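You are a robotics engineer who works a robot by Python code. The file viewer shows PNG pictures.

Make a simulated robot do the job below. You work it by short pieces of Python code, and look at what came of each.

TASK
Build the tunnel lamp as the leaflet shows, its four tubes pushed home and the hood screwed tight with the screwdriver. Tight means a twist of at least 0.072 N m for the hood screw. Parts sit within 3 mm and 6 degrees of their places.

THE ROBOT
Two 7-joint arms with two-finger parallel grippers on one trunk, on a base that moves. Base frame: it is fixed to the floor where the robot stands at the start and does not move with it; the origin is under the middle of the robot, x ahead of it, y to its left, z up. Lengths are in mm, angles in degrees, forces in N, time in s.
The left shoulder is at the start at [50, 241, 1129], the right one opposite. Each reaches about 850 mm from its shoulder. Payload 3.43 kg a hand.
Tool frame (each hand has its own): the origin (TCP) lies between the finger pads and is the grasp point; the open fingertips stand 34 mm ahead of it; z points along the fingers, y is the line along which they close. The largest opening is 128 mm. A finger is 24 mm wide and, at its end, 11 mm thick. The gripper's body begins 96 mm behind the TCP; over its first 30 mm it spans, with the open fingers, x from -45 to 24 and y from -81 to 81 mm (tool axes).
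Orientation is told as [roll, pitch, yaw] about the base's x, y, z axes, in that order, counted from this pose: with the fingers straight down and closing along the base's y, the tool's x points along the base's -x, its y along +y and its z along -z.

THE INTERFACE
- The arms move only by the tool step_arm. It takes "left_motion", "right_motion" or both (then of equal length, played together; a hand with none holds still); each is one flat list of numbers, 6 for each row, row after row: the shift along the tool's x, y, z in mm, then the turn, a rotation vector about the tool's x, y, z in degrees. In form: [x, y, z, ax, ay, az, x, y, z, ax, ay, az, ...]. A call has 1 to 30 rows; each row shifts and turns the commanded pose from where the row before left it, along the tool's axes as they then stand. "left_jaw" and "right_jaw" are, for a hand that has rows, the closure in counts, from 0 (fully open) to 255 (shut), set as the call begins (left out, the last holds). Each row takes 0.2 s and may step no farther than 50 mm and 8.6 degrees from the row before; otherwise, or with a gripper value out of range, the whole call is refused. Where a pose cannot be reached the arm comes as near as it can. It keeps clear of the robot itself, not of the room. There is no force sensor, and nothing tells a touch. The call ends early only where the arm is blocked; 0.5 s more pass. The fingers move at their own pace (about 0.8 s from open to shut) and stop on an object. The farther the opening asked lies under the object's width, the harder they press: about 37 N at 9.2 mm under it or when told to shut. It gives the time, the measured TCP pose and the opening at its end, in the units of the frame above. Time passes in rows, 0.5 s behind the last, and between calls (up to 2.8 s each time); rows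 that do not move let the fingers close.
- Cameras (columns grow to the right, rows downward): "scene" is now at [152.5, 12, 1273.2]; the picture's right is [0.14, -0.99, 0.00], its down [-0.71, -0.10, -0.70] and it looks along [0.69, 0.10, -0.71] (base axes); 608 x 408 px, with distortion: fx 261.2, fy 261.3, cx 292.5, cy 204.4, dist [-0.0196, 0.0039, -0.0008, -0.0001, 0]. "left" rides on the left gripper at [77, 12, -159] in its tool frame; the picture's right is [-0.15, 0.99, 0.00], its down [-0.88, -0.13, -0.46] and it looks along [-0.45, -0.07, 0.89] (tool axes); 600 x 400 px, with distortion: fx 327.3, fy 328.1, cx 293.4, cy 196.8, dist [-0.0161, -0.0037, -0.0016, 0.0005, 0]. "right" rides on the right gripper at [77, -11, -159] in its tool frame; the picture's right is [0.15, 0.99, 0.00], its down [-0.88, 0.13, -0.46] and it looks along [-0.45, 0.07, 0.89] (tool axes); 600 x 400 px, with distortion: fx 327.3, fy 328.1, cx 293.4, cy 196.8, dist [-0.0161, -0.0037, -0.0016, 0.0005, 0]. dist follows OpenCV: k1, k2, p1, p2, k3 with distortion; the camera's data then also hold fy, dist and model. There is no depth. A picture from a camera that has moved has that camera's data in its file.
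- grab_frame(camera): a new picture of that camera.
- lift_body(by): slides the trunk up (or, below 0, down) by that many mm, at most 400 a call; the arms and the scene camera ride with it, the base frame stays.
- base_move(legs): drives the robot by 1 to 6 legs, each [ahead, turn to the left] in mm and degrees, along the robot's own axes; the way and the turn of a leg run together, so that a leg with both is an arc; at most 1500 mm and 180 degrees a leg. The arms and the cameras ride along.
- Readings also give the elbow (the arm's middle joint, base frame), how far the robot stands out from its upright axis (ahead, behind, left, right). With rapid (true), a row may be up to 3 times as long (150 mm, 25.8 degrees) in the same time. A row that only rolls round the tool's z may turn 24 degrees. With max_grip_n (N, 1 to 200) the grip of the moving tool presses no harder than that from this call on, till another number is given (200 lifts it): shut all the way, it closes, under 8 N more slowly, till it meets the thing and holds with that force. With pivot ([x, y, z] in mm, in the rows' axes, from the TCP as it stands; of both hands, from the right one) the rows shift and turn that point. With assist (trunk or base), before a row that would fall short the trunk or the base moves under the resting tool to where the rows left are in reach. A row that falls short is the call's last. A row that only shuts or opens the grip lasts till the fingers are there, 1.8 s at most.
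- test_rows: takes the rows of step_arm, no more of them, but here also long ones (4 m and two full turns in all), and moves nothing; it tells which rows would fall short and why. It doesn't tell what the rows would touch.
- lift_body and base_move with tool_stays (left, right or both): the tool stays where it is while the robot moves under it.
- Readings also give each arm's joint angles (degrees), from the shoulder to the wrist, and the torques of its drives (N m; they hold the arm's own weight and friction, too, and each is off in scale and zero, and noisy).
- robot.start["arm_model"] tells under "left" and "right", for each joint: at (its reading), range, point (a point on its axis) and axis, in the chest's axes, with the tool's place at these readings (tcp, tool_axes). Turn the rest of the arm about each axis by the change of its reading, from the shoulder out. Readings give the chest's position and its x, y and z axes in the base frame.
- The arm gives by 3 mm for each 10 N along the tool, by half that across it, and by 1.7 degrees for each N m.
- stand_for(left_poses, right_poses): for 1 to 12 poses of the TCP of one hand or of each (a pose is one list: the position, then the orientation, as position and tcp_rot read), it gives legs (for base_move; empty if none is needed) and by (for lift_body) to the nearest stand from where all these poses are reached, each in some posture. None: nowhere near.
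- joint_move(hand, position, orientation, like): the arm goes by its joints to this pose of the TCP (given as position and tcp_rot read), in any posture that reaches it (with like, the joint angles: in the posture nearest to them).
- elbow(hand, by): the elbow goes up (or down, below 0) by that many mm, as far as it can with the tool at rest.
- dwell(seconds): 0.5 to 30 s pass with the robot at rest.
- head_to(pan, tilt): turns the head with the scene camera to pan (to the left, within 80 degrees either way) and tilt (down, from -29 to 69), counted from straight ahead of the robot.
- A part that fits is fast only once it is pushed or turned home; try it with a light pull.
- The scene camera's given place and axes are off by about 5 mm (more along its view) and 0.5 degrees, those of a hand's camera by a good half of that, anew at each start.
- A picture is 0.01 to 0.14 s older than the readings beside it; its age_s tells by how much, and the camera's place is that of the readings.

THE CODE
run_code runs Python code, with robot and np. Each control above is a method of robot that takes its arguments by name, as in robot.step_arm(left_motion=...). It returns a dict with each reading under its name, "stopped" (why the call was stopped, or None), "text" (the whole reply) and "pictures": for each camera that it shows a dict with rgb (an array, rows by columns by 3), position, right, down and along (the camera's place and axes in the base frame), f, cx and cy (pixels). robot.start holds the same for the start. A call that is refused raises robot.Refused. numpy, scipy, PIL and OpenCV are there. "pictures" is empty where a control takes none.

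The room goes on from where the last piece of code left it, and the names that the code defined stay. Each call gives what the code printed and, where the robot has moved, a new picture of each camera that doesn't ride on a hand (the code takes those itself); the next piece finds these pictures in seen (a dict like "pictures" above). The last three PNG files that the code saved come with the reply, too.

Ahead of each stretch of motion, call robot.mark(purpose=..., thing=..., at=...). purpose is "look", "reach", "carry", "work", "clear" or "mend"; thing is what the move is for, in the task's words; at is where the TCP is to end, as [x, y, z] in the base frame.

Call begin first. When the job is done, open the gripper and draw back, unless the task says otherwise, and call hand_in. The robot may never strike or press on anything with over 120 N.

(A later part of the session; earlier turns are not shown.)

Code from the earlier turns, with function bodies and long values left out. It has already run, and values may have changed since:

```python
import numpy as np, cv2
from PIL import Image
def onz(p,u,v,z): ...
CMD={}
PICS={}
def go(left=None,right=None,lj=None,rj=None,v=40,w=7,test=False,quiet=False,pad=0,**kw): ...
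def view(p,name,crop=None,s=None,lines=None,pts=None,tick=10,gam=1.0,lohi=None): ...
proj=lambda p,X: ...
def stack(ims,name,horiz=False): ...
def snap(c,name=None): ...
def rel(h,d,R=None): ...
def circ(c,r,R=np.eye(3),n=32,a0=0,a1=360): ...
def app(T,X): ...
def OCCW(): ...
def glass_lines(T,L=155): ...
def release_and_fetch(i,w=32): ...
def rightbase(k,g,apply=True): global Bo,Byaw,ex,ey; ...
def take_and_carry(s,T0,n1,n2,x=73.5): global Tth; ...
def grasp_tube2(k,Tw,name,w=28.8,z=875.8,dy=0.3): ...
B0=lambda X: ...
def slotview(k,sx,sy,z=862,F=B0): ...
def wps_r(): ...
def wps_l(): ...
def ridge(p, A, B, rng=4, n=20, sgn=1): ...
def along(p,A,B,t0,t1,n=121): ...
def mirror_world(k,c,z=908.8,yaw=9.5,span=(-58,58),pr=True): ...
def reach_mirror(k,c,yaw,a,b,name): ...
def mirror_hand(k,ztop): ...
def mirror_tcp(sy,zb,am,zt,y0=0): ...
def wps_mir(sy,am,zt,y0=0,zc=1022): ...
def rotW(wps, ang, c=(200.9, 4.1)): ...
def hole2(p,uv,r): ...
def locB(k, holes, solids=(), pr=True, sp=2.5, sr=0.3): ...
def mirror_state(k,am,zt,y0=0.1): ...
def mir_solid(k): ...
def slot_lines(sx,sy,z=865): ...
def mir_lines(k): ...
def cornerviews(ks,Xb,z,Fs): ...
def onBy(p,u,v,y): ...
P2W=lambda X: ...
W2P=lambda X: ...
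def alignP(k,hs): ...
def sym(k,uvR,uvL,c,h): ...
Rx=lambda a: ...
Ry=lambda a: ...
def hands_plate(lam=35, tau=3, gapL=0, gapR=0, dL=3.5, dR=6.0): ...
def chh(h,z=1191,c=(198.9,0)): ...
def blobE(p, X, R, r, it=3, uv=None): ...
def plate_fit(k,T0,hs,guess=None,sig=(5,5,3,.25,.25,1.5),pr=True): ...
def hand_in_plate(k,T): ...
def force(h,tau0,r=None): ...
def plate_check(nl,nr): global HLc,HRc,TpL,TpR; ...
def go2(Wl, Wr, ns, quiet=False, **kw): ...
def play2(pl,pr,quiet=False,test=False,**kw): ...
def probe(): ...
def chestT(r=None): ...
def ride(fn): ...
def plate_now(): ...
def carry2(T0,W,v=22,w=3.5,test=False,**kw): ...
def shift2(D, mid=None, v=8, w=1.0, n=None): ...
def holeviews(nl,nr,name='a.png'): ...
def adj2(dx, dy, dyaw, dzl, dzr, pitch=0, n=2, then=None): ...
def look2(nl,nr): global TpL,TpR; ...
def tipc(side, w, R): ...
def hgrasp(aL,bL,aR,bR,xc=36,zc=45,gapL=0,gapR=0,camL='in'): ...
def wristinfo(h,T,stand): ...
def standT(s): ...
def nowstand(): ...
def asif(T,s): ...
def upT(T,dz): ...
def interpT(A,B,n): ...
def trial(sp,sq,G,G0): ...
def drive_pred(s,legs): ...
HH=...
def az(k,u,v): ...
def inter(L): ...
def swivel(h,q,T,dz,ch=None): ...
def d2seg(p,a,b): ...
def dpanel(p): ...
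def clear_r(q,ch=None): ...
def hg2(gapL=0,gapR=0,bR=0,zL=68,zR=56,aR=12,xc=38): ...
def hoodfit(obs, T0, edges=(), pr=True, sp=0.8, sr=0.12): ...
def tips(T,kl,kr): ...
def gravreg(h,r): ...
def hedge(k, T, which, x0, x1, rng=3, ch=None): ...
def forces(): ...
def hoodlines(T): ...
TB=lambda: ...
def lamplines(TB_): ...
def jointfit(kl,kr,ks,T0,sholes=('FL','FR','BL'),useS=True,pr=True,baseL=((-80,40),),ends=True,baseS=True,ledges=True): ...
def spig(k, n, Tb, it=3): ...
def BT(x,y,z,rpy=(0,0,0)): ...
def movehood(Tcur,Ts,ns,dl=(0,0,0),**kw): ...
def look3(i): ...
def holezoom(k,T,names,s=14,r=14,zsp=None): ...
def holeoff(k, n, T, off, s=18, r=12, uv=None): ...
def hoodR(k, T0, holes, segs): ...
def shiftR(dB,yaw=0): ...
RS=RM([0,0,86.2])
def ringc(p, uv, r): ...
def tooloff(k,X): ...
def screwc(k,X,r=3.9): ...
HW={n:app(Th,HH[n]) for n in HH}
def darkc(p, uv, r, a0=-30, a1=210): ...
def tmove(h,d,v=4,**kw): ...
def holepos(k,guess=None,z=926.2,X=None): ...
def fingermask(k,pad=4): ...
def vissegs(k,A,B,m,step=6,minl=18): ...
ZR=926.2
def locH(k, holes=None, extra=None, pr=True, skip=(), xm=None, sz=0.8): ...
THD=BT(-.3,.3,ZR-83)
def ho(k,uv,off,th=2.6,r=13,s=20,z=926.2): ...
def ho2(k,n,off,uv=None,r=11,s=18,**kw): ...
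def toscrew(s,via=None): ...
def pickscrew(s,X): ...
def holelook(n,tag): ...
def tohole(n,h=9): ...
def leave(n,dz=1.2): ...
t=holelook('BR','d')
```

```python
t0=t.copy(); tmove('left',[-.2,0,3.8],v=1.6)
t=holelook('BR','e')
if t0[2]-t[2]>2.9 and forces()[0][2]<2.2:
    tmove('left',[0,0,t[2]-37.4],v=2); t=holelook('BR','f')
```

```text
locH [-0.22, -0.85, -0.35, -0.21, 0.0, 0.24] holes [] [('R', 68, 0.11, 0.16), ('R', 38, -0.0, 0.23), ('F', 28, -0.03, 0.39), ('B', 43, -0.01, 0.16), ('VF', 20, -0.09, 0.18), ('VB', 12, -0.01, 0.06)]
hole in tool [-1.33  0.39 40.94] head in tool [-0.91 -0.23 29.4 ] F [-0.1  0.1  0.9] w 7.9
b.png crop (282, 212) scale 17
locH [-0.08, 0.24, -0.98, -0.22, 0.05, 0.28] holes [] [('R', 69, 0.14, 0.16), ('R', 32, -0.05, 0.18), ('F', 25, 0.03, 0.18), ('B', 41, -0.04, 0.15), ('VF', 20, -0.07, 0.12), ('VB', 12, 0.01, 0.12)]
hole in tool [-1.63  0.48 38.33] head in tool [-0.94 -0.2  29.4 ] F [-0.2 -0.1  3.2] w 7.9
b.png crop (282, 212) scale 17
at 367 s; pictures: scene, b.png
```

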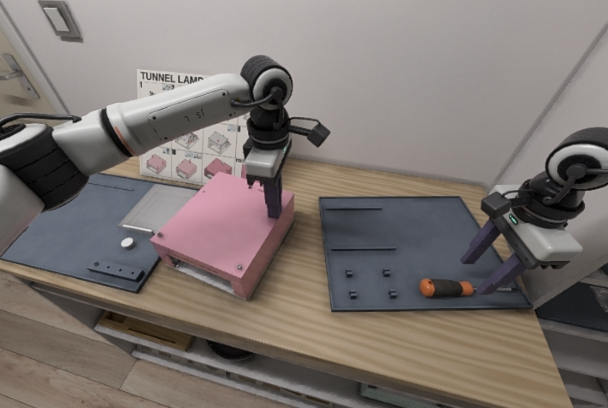

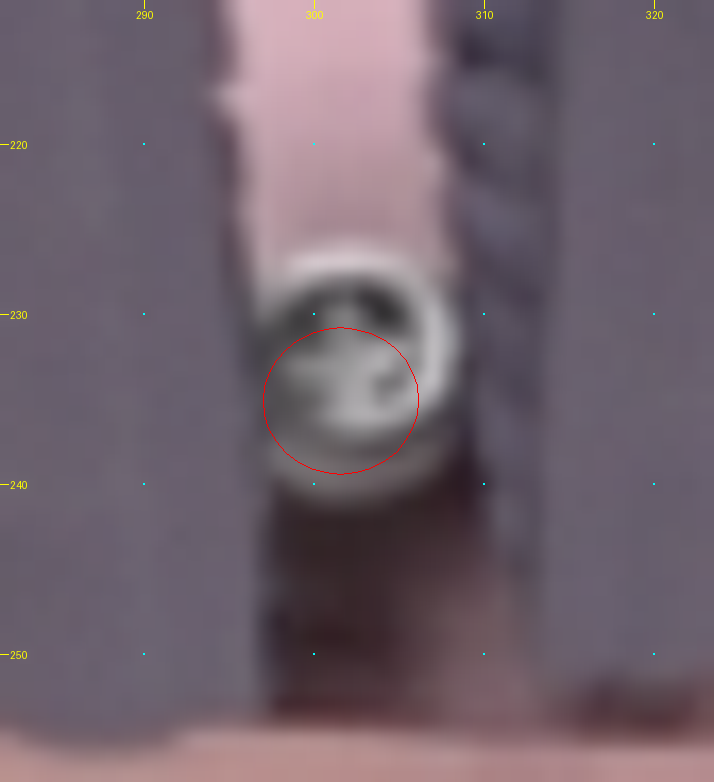

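```python
leave('BR',0)
a=Image.open('a.png').copy()
X=toscrew('s1',[(np.array([660,40,990.]),RS),(np.array([572,255,978.]),RS)])
if X is not None and np.abs(tooloff('Lhovs1',X)[:2]).max()<3.5 and pickscrew('s1',X):
    t=tohole('BL'); view('LhBLa','a.png',s=2,pts=list(HW.values()))
a.save('c.png')
```

```text
locH [0.29, -0.39, -2.22, -0.24, 0.01, 0.27] holes [] [('R', 62, 0.09, 0.13), ('R', 46, -0.0, 0.21), ('F', 29, 0.0, 0.41), ('B', 43, 0.0, 0.1), ('VF', 18, -0.08, 0.12), ('VB', 11, 0.0, 0.09)]
a.png crop (282, 215) scale 17
16 every row is in reach
screw in tool [ 1.12 -0.28 45.51] diam px [10.9 11.8] dev [-2.03  0.4  -1.3 ]
a.png crop (265, 190) scale 9
down: screw in tool [-1.21 -0.23 30.79] [-0.9 -0.2  2.5]
width 8.4
16 every row is in reach
locH [-0.27, 1.69, 0.05, -0.04, 0.03, 0.37] holes [] [('L', 50, -0.01, 0.16), ('L', 20, 0.02, 0.19), ('F', 59, -0.01, 0.1), ('B', 50, 0.02, 0.64)]
hole in tool [ 0.18  0.42 54.37] head in tool [-1.41 -0.02 29.4 ] F [-0.1 -0.   0.9] w 8.5
b.png crop (282, 212) scale 17
a.png crop (0, 0) scale 2
at 378 s; pictures: scene, b.png, a.png, c.png
```

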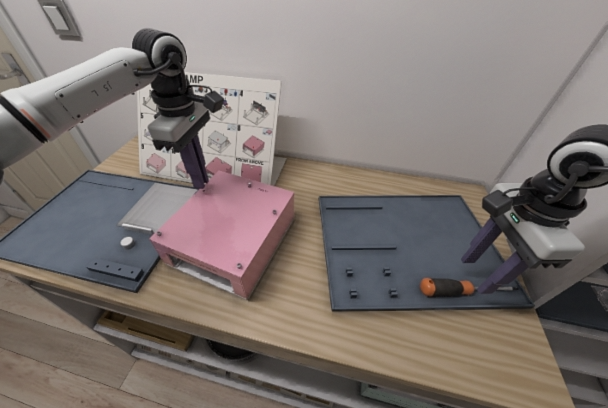

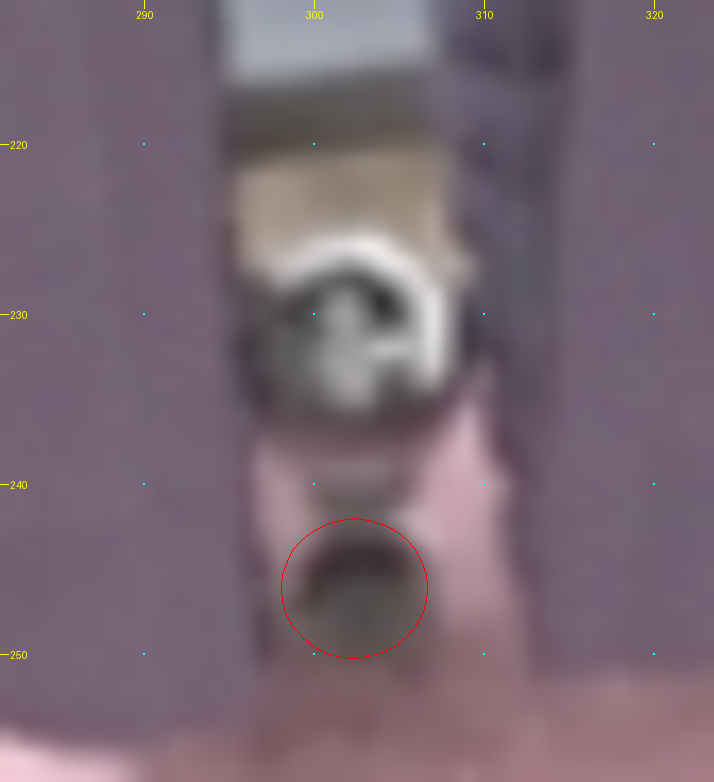

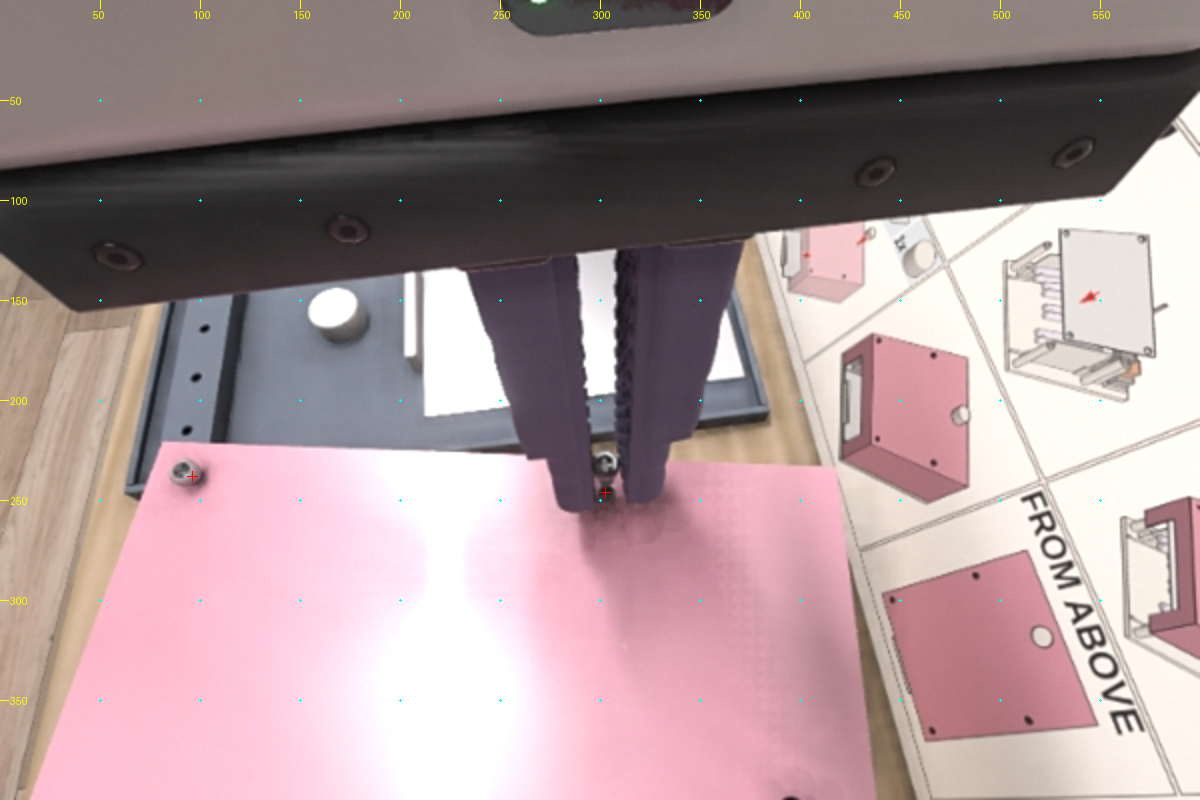

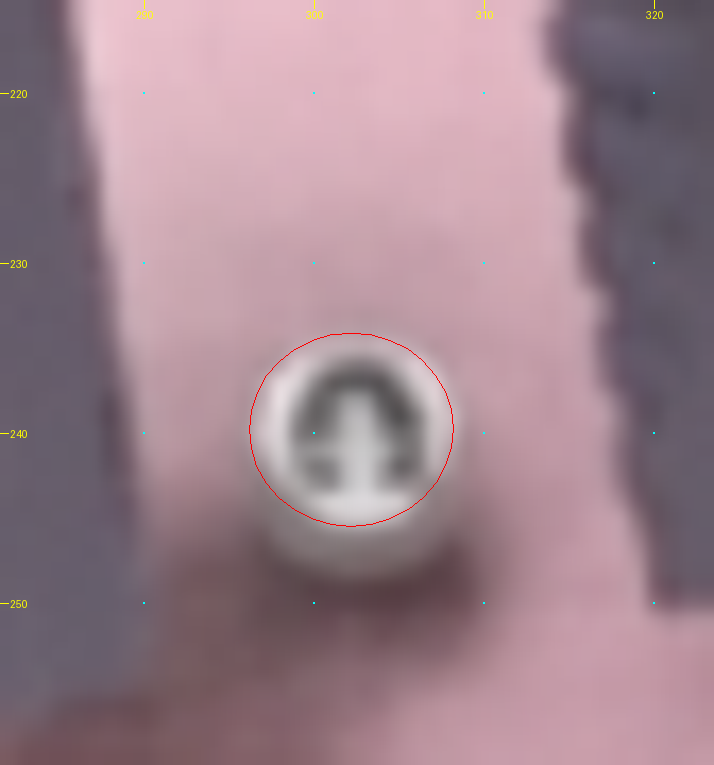

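```python
tmove('left',[2.0,-.1,7.7],v=3)
t=holelook('BL','b')
```

```text
locH [-1.15, -0.11, -1.53, -0.06, 0.01, 0.3] holes [] [('L', 51, 0.03, 0.17), ('L', 14, -0.01, 0.1), ('F', 60, -0.0, 0.13), ('B', 51, 0.03, 0.61)]
hole in tool [-2.96  0.4  45.99] head in tool [-1.48 -0.22 29.4 ] F [-0.1  0.1  0.6] w 8.5
b.png crop (282, 212) scale 17
at 380 s; pictures: scene, b.png
```

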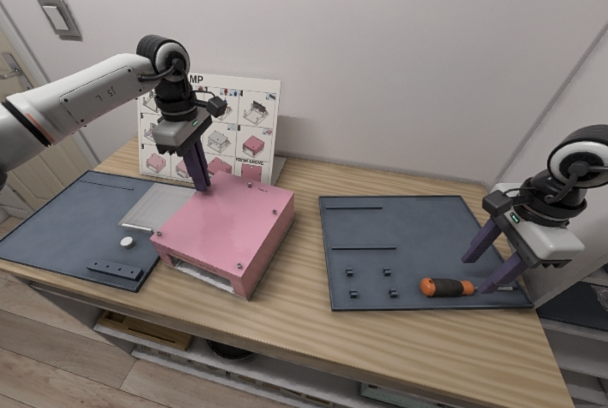

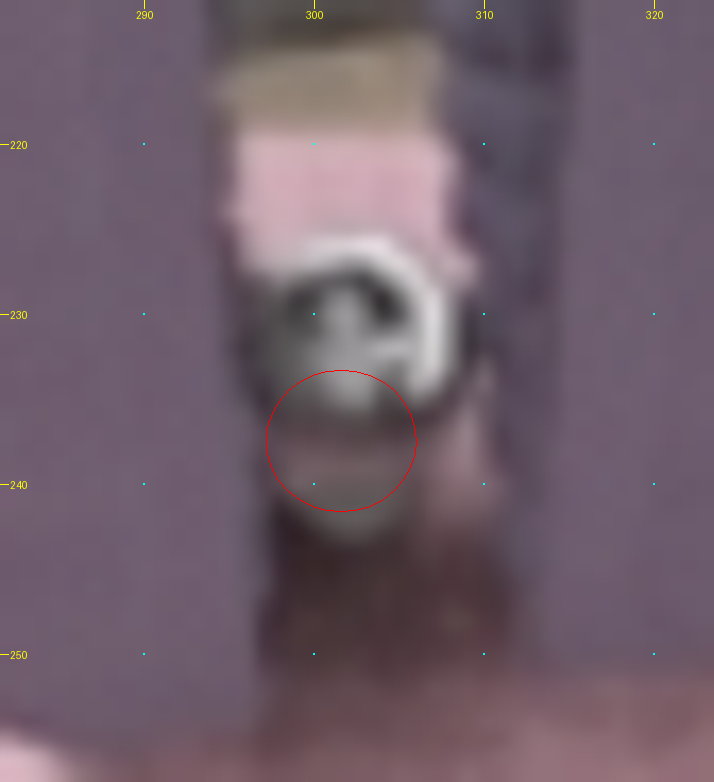

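```python
tmove('left',[-1.4,0,0],v=1)
t=holelook('BL','c')
```

```text
locH [-0.79, -0.23, -0.41, -0.01, 0.03, 0.3] holes [] [('L', 52, 0.05, 0.26), ('L', 17, -0.01, 0.06), ('F', 61, -0.01, 0.12), ('B', 52, 0.04, 0.64)]
hole in tool [-2.34  0.31 45.81] head in tool [-1.56 -0.14 29.4 ] F [0.1 0.1 0.6] w 8.5
b.png crop (282, 212) scale 17
at 380 s; pictures: scene, b.png
```

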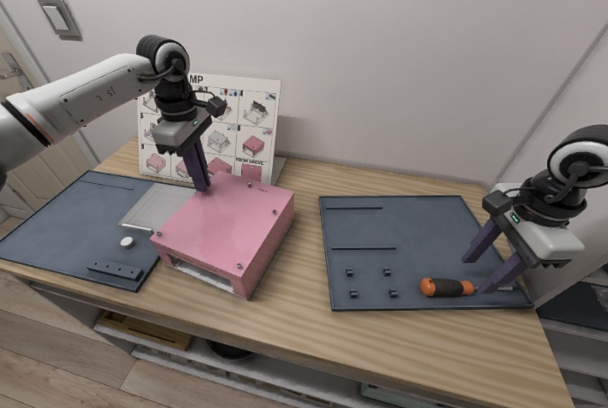

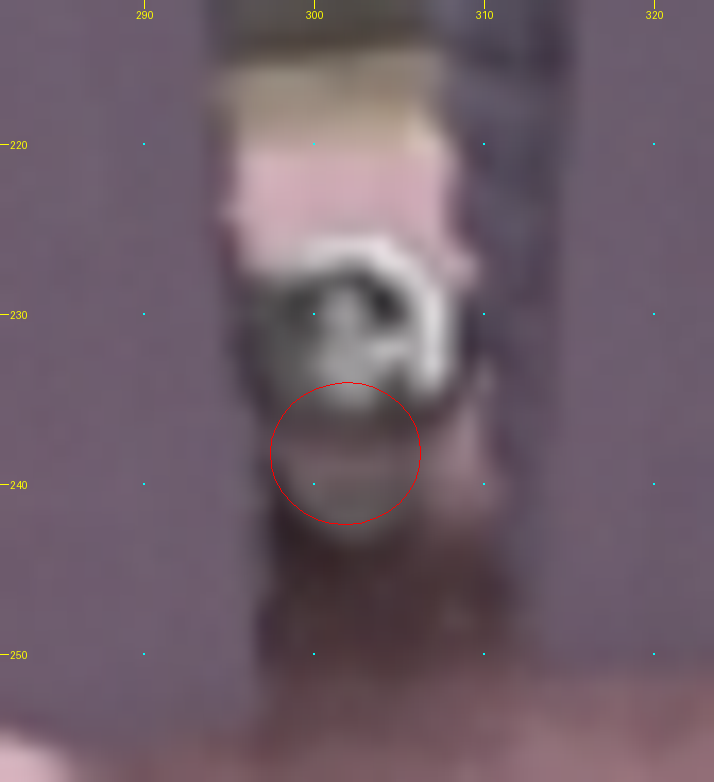

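```python
t0=t.copy(); R_=CMD['left'][1]
go(left=[rel('left',R_@[-.45,0,.6])+(.7,),rel('left',R_@[-.45,0,4.8])],v=1.8,quiet=True)
t=holelook('BL','e')
if t0[2]-t[2]>3.9 and forces()[0][2]<2.2:
    tmove('left',[0,0,t[2]-37.4],v=2); t=holelook('BL','f')
```

```text
locH [-0.41, -1.32, -0.4, -0.07, 0.04, 0.3] holes [] [('L', 55, 0.07, 0.27), ('L', 18, -0.03, 0.18), ('F', 53, -0.02, 0.14), ('B', 53, 0.03, 0.66)]
hole in tool [-0.35  0.58 42.62] head in tool [-1.41 -0.09 29.4 ] F [-0.4  0.2  1.9] w 8.5
b.png crop (282, 212) scale 17
at 382 s; pictures: scene, b.png
```

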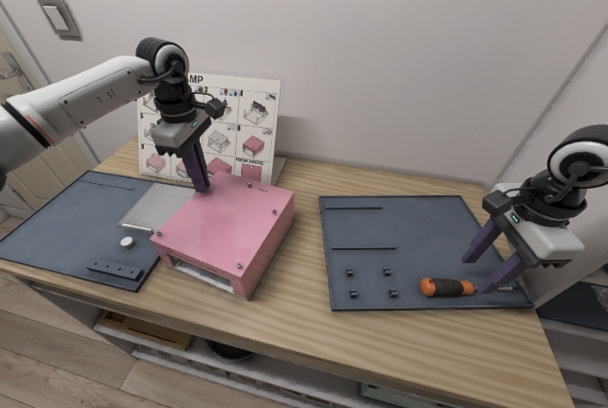

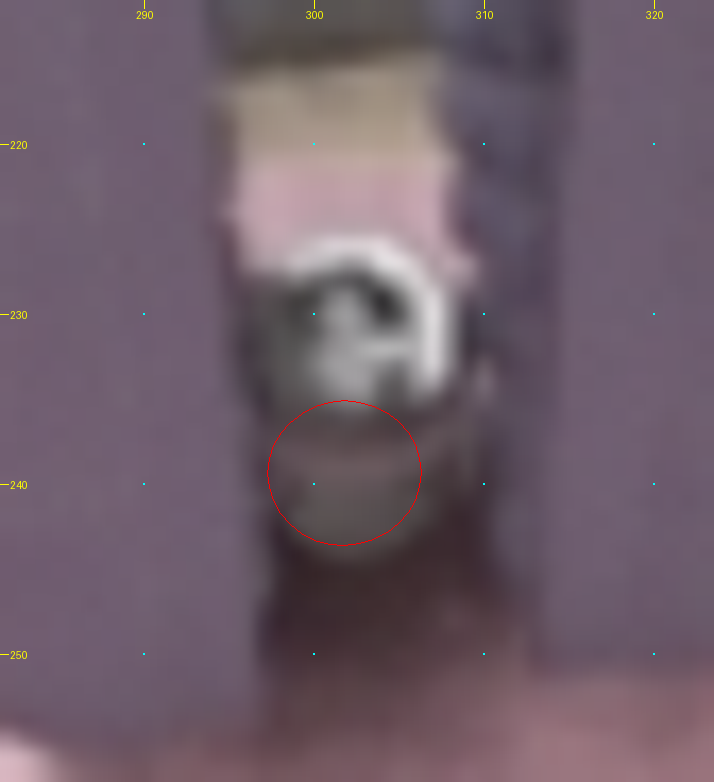

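```python
robot.mark(purpose='mend',thing='hood screw',at=CMD['left'][0].tolist())
go(left=[rel('left',R_@[0,0,-2.4])+(1.3,),rel('left',R_@[2.0,.1,-2.4])],v=1.1,quiet=True)
t=holelook('BL','g')
```

```text
locH [0.41, 0.71, -1.68, -0.05, -0.0, 0.31] holes [] [('L', 52, 0.03, 0.14), ('L', 18, 0.01, 0.27), ('F', 61, 0.0, 0.12), ('B', 52, 0.0, 0.64)]
hole in tool [-1.91 -0.49 43.4 ] head in tool [-1.48 -0.22 29.4 ] F [0.4 0.8 1.3] w 8.5
b.png crop (282, 212) scale 17
at 383 s; pictures: scene, b.png
```

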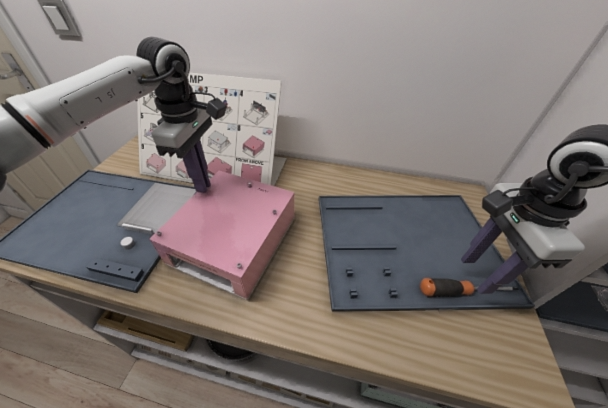

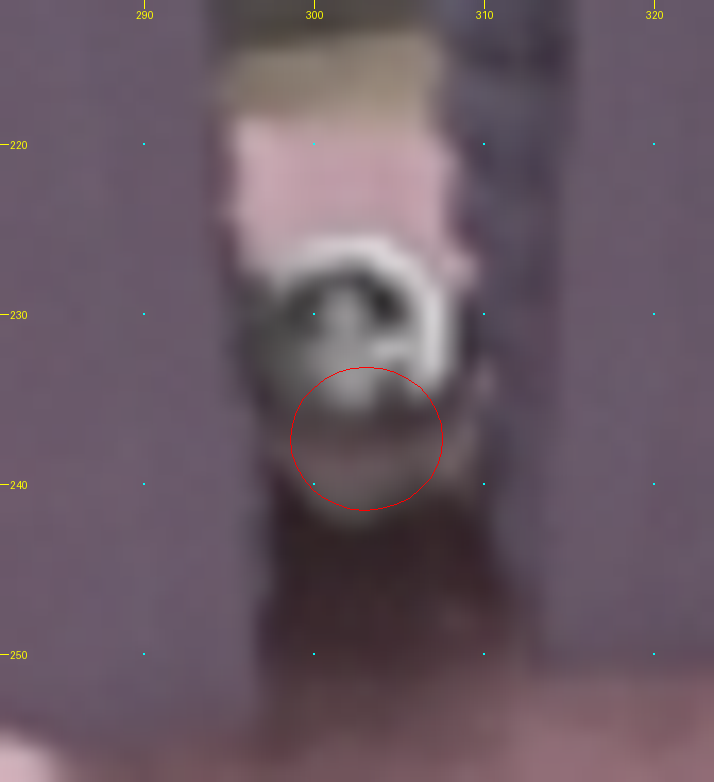

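```python
tmove('left',[0,-.9,0],v=1)
t=holelook('BL','h')
```

```text
locH [-2.03, 0.84, -0.47, -0.05, -0.01, 0.54] holes [] [('L', 55, 0.01, 0.21), ('L', 15, 0.04, 0.24), ('F', 57, -0.01, 0.13), ('B', 52, 0.01, 0.5)]
hole in tool [-1.96 -0.34 43.28] head in tool [-1.42 -0.15 29.4 ] F [-0.   0.4  0.4] w 8.5
b.png crop (282, 212) scale 17
at 384 s; pictures: scene, b.png
```

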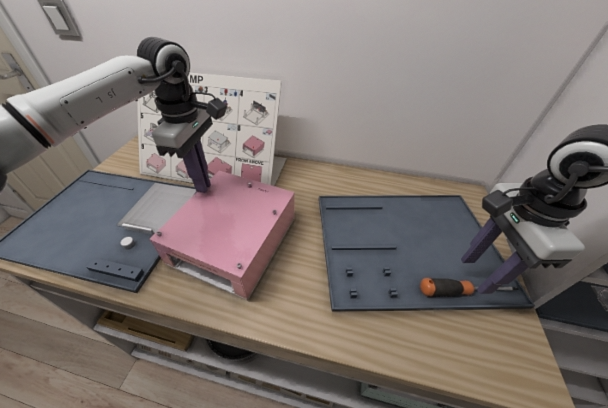

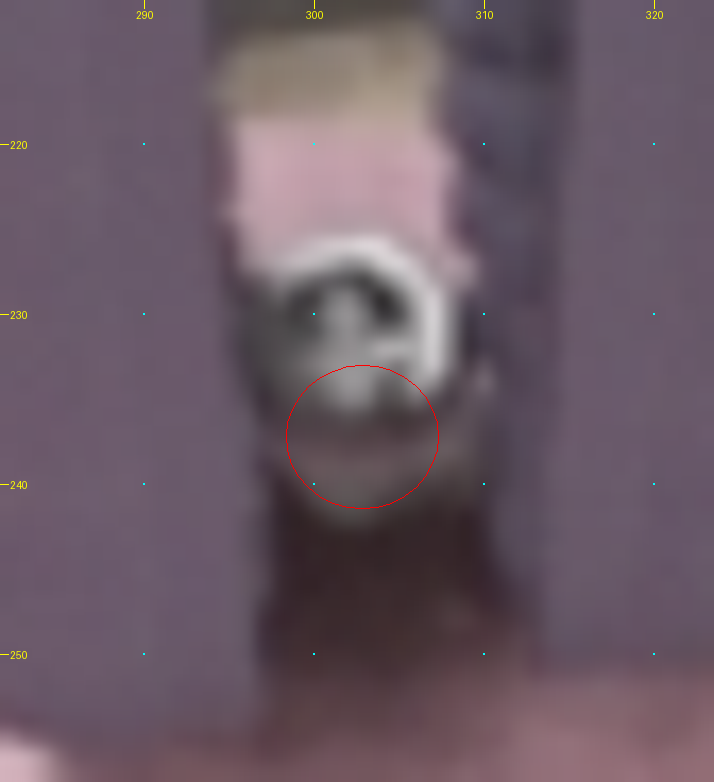

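```python
t0=t.copy()
robot.mark(purpose='carry',thing='hood screw',at=(CMD['left'][0]-[0,0,6]).tolist())
go(left=[rel('left',R_@[.1,-.85,0])+(.5,),rel('left',R_@[.2,-.85,4.2])],v=1.6,quiet=True)
t=holelook('BL','i')
if t[2]<41.3 and forces()[0][2]<2.2:
    tmove('left',[0,0,t[2]-37.4],v=2); t=holelook('BL','j')
```

```text
locH [-2.77, 1.78, -1.31, 0.02, -0.1, 0.51] holes [] [('L', 55, 0.01, 0.17), ('L', 15, 0.02, 0.33), ('F', 53, 0.01, 0.14), ('B', 52, -0.06, 0.39)]
hole in tool [-1.91  1.33 42.74] head in tool [-1.47 -0.22 29.4 ] F [-1.2  0.9  7.4] w 8.5
b.png crop (282, 212) scale 17
at 385 s; pictures: scene, b.png
```

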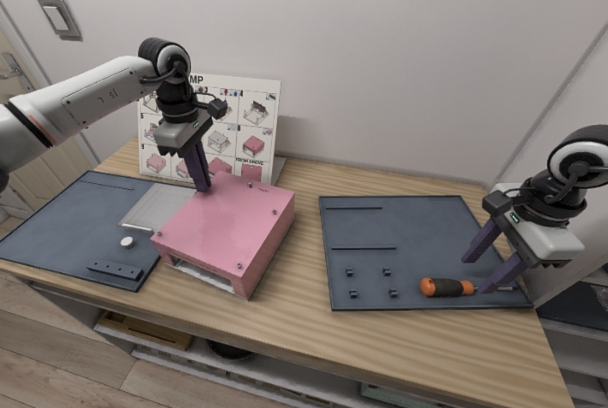

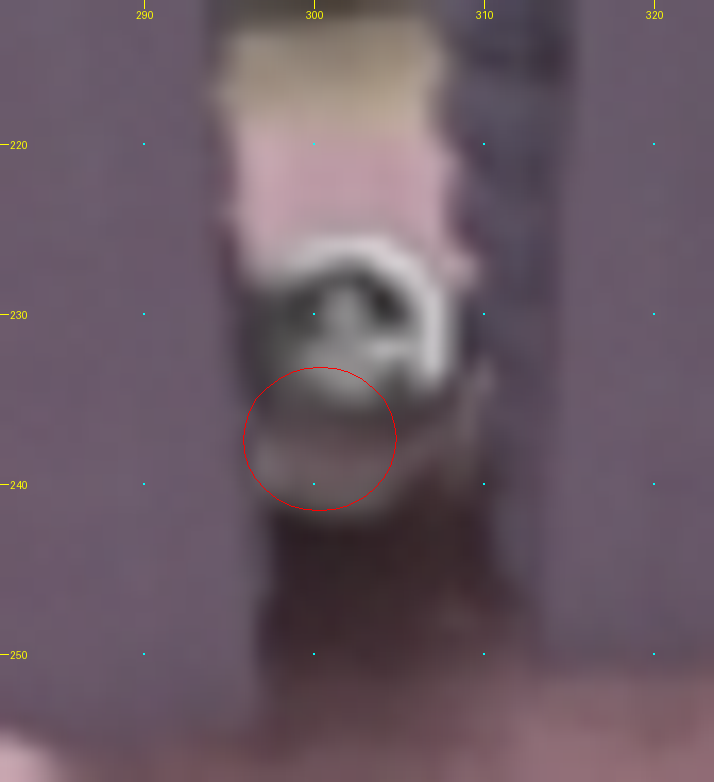

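```python
robot.mark(purpose='mend',thing='hood screw',at=CMD['left'][0].tolist())
go(left=[rel('left',R_@[0,.5,-1.2])+(1,),rel('left',R_@[0,1.5,-1.2])],v=.4,quiet=True)
t=holelook('BL','k')
```

```text
locH [-0.21, 1.08, -0.92, -0.02, -0.02, 0.5] holes [] [('L', 55, 0.02, 0.16), ('L', 15, 0.05, 0.39), ('F', 53, -0.0, 0.12), ('B', 52, 0.01, 0.59)]
hole in tool [-2.11  1.46 42.42] head in tool [-1.67 -0.33 29.4 ] F [0.4 0.7 5. ] w 8.5
b.png crop (282, 212) scale 17
at 386 s; pictures: scene, b.png
```

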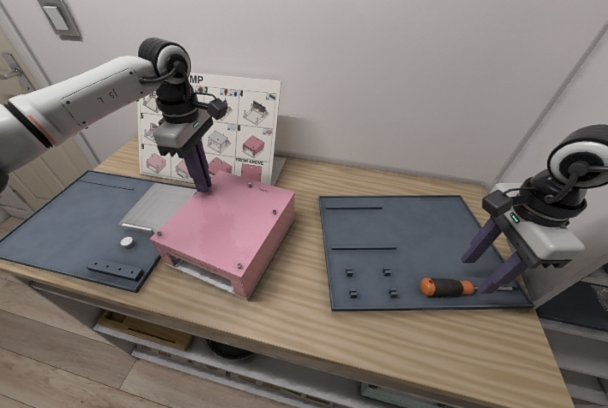

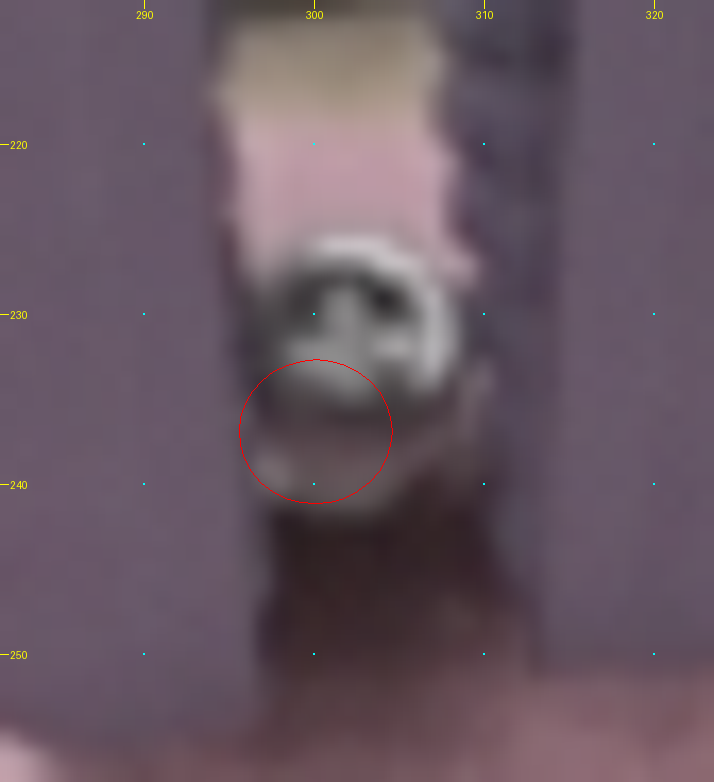

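```python
go(left=[rel('left',R_@[0,1.5,-.7])],v=.45,quiet=True)
t=holelook('BL','l')
```

```text
locH [-0.74, 1.87, -1.0, -0.02, 0.03, 0.5] holes [] [('L', 52, 0.05, 0.18), ('L', 15, -0.0, 0.22), ('F', 57, -0.01, 0.11), ('B', 52, 0.03, 0.54)]
hole in tool [-1.97 -0.29 42.4 ] head in tool [-1.73 -0.09 29.4 ] F [ 1.  -0.   2.9] w 8.5
b.png crop (282, 212) scale 17
at 388 s; pictures: scene, b.png
```

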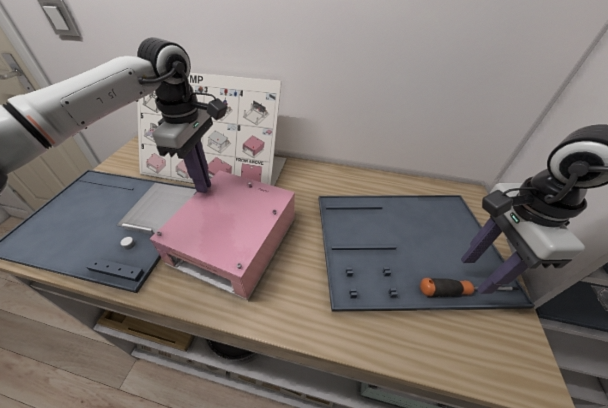

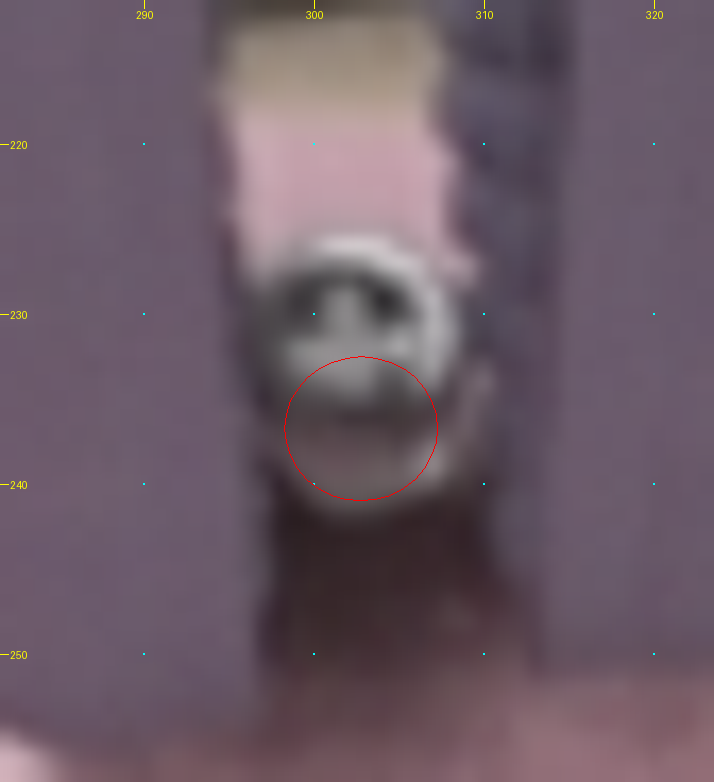

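```python
p=PICS['LhBLa']; X=onz(p,302.6,246.5,ZR)
stack([view('LhBLa',None,(294,236,312,254),30,lohi=(10,130)),view('LhBLa',None,(294,236,312,254),30,lohi=(10,130),lines=[circ(X,2.95),(circ(X-[0,0,2.6],2.95),(0,0,255)),(circ(X+[.1,-.85,-2.6],2.6),(0,255,0))])],'a.png',True)
X=app(THD,HH['FL'])
stack([view(k,None,tuple(np.r_[proj(PICS[k],X)[0]-[20,18],proj(PICS[k],X)[0]+[12,12]]),16,gam=.8,lines=[circ(X+[.65,-.95,8.4],3.95),(circ(X+[.65,-.95,3.9],3.95),(0,255,0)),(circ(X,2.95),(0,0,255))]) for k in ('LhBLa','LhBLl')],'b.png',True)
k='LhBLl'; X=app(THD,HH['T']); print(proj(PICS[k],X))
```

```text
[[401.12 404.78]]
at 388 s; pictures: a.png, b.png
```

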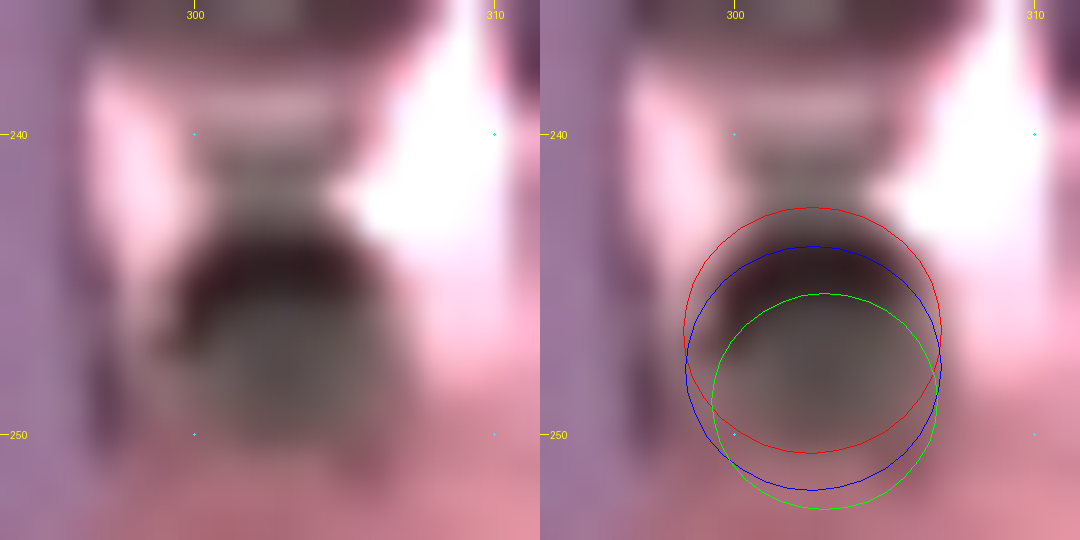

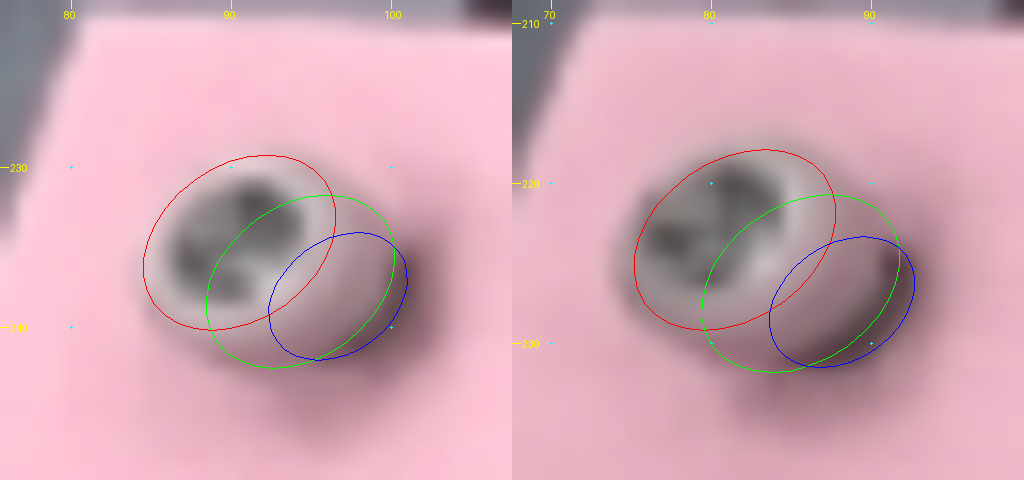

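```python
tmove('left',[0,0,-12.5],v=4.5)
t=holelook('BL','m')
stack([view(k,None,(291,221,315,254),22,gam=.65) for k in ('LhBLa','LhBLm')],'a.png',True)
```

```text
locH [-2.53, 1.08, -1.12, 0.02, -0.01, 0.41] holes [] [('L', 53, 0.0, 0.12), ('L', 20, 0.02, 0.18), ('F', 59, -0.01, 0.1), ('B', 50, -0.0, 0.46)]
hole in tool [-1.06 -0.55 53.63] head in tool [-1.84 -0.36 29.4 ] F [ 0.3 -0.3  0.5] w 8.5
b.png crop (282, 212) scale 17
at 389 s; pictures: scene, b.png, a.png
```

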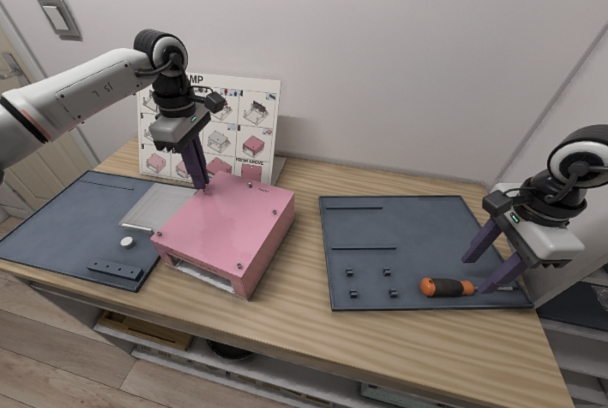

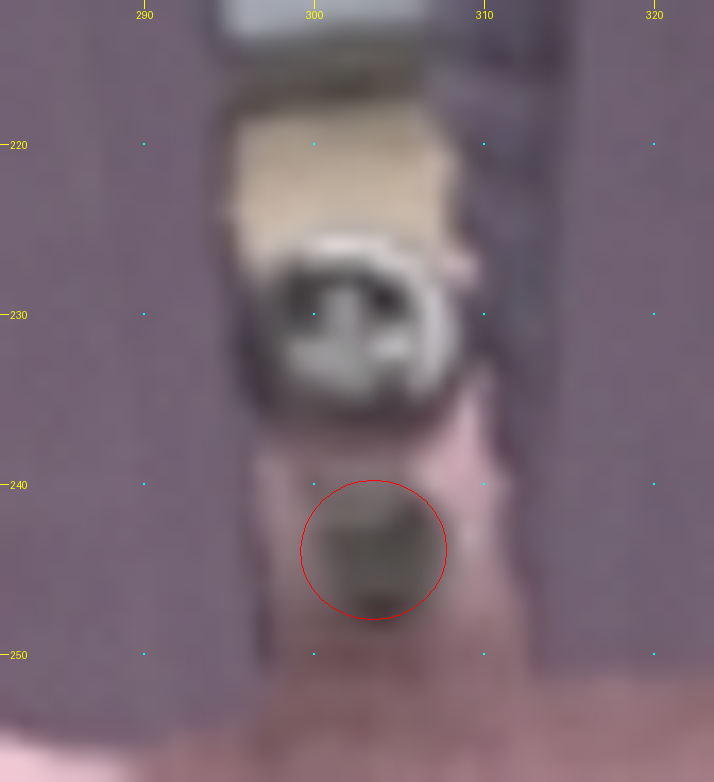

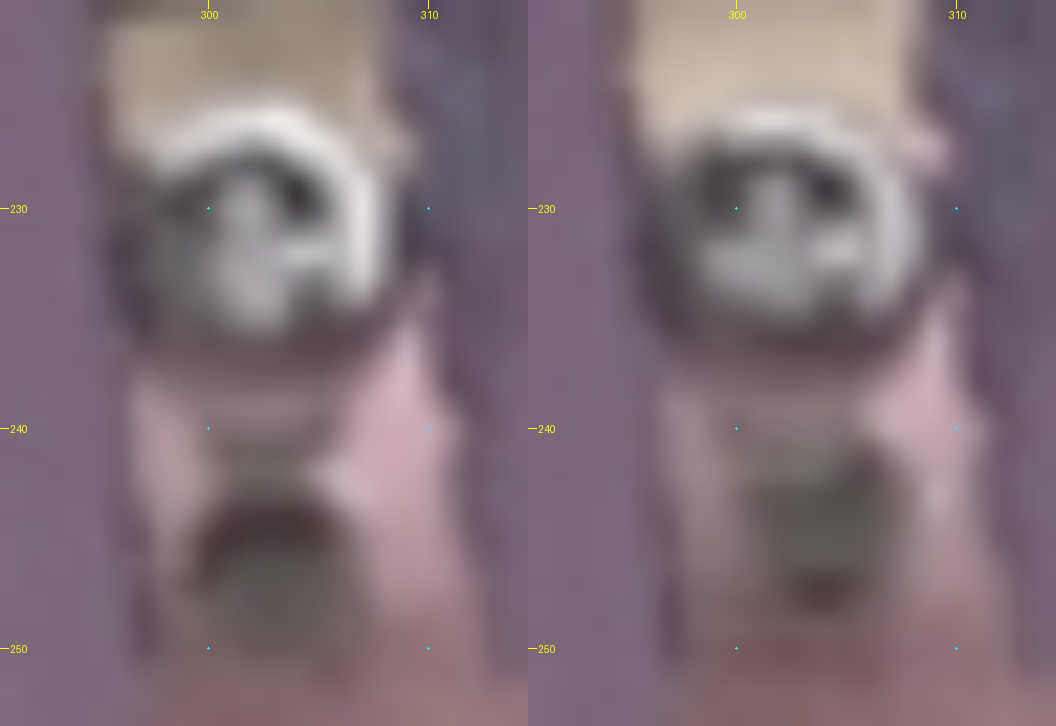

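```python
tmove('left',[-.6,-1.3,7.6],v=3)
t=holelook('BL','n')
```

```text
locH [-0.05, 0.41, -1.39, -0.02, -0.05, 0.4] holes [] [('L', 52, 0.0, 0.25), ('L', 18, -0.02, 0.17), ('F', 61, -0.01, 0.12), ('B', 52, 0.0, 0.59)]
hole in tool [-0.94 -0.2  45.56] head in tool [-1.97 -0.34 29.4 ] F [0.4 0.  0.1] w 8.5
b.png crop (282, 212) scale 17
at 390 s; pictures: scene, b.png
```

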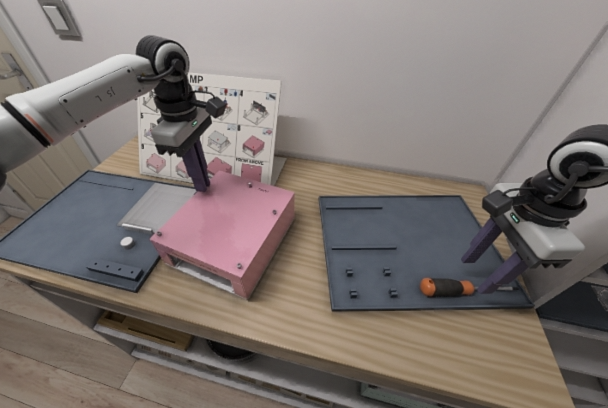

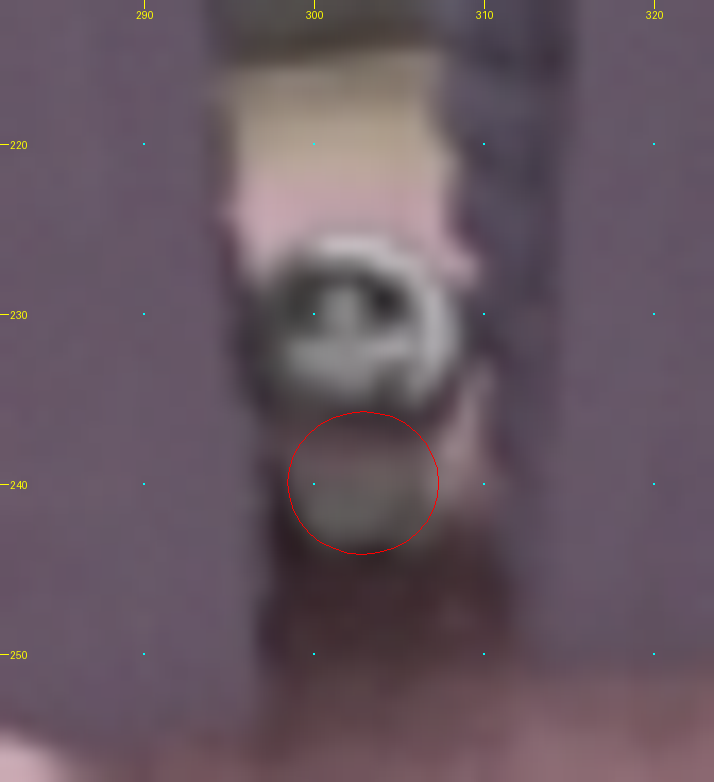

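```python
go(left=[rel('left',R_@[.7,-.4,1.4])+(.9,),rel('left',R_@[1.7,-.5,1.6])],v=.7,quiet=True)
t=holelook('BL','o')
```

```text
locH [-1.93, 1.38, -0.17, -0.01, -0.0, 0.44] holes [] [('L', 55, 0.02, 0.15), ('L', 15, 0.04, 0.16), ('F', 52, -0.01, 0.12), ('B', 52, 0.0, 0.5)]
hole in tool [-2.34  0.3  43.97] head in tool [-1.8  -0.02 29.4 ] F [0.1 0.6 0.4] w 8.5
b.png crop (282, 212) scale 17
at 392 s; pictures: scene, b.png
```

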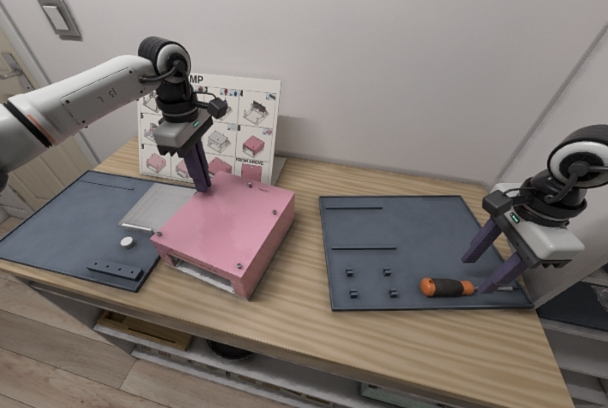

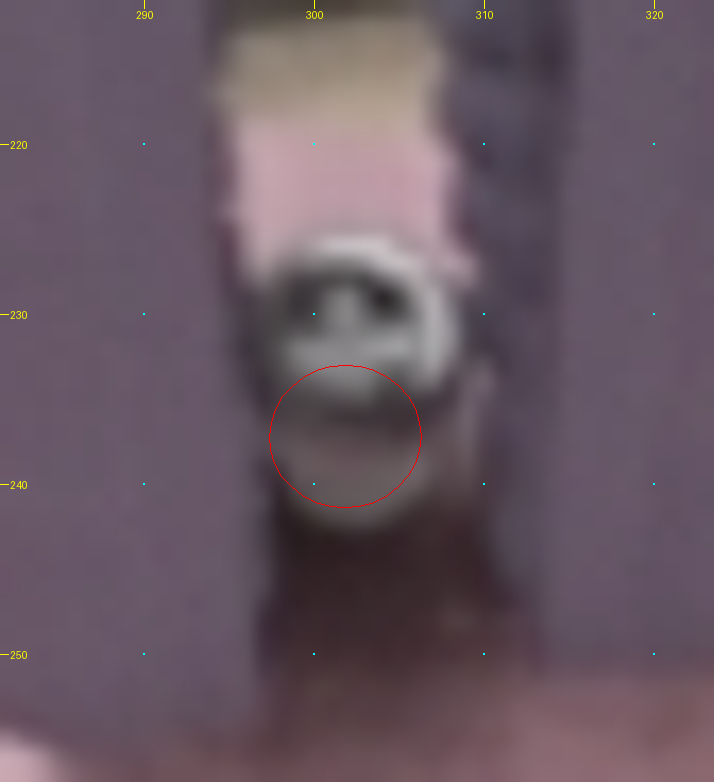

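```python
robot.mark(purpose='carry',thing='hood screw',at=(CMD['left'][0]-[0,0,6]).tolist())
go(left=[rel('left',R_@[.6,-.1,1.0])+(.8,),rel('left',R_@[.7,-.1,3.6])],v=1.3,quiet=True)
t=holelook('BL','p')
if t[2]<41.6 and forces()[0][2]<2.2:
    tmove('left',[0,0,t[2]-37.4],v=2); t=holelook('BL','q')
```

```text
locH [-1.43, 2.03, -1.54, 0.02, -0.05, 0.55] holes [] [('L', 52, 0.01, 0.16), ('L', 15, -0.03, 0.3), ('F', 57, -0.01, 0.14), ('B', 56, -0.04, 0.49)]
hole in tool [-3.82  0.47 42.67] head in tool [ 1.51 -0.3  29.4 ] F [1.1 1.  2.7] w 8.5
b.png crop (282, 212) scale 17
at 393 s; pictures: scene, b.png
```

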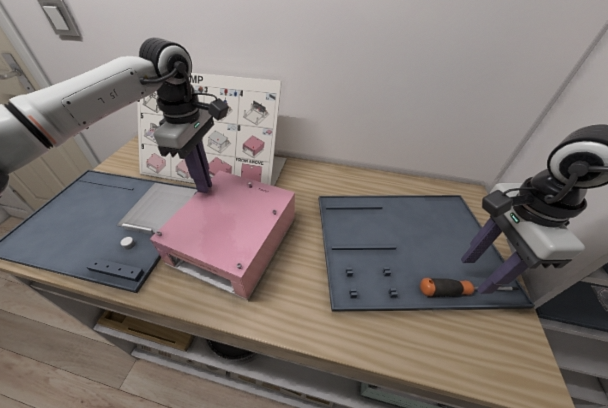

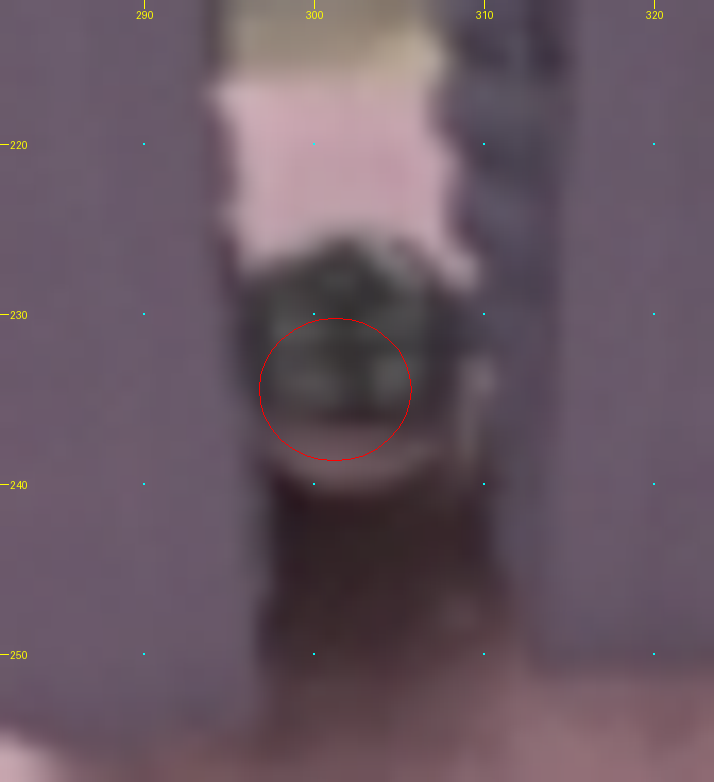

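```python
robot.mark(purpose='look',thing='hood screw',at=(CMD['left'][0]+R_@[-68,0,-13]).tolist())
go(left=[rel('left',R_@[-2.4,0,-.3])+(1.2,),rel('left',R_@[-2.8,0,-9])+(5,),rel('left',R_@[-68,0,-13])],v=22,quiet=True)
snap('left','Lbl1'); locH('Lbl1'); p=PICS['Lbl1']; X=app(THD,HH['BL']); c=blobE(p,X,np.eye(3),2.95); print(c,proj(p,X),p['position']-X)
u,v=c; X=onz(p,*c,ZR)
stack([view('Lbl1',None,(u-9,v-9,u+9,v+9),30,gam=.8),view('Lbl1',None,(u-9,v-9,u+9,v+9),30,gam=.8,lines=[circ(X,2.95),(circ(X-[0,0,2.6],2.95),(0,0,255)),(circ(X+[.1,-.85,-2.6],2.6),(0,255,0))])],'a.png',True)
view('Lbl1','b.png',(291,221,315,254),22,gam=.65)
```

```text
locH [-1.71, 0.5, -0.16, -0.02, -0.04, 0.48] holes [[-0.2, -0.0]] [('L', 124, -0.01, 0.14), ('F', 23, 0.01, 0.09), ('B', 19, 0.13, 0.7)]
[320.75 345.05] [[320.55 345.05]] [-11.86 -11.68 212.11]
b.png crop (291, 221) scale 22
at 395 s; pictures: scene, a.png, b.png
```

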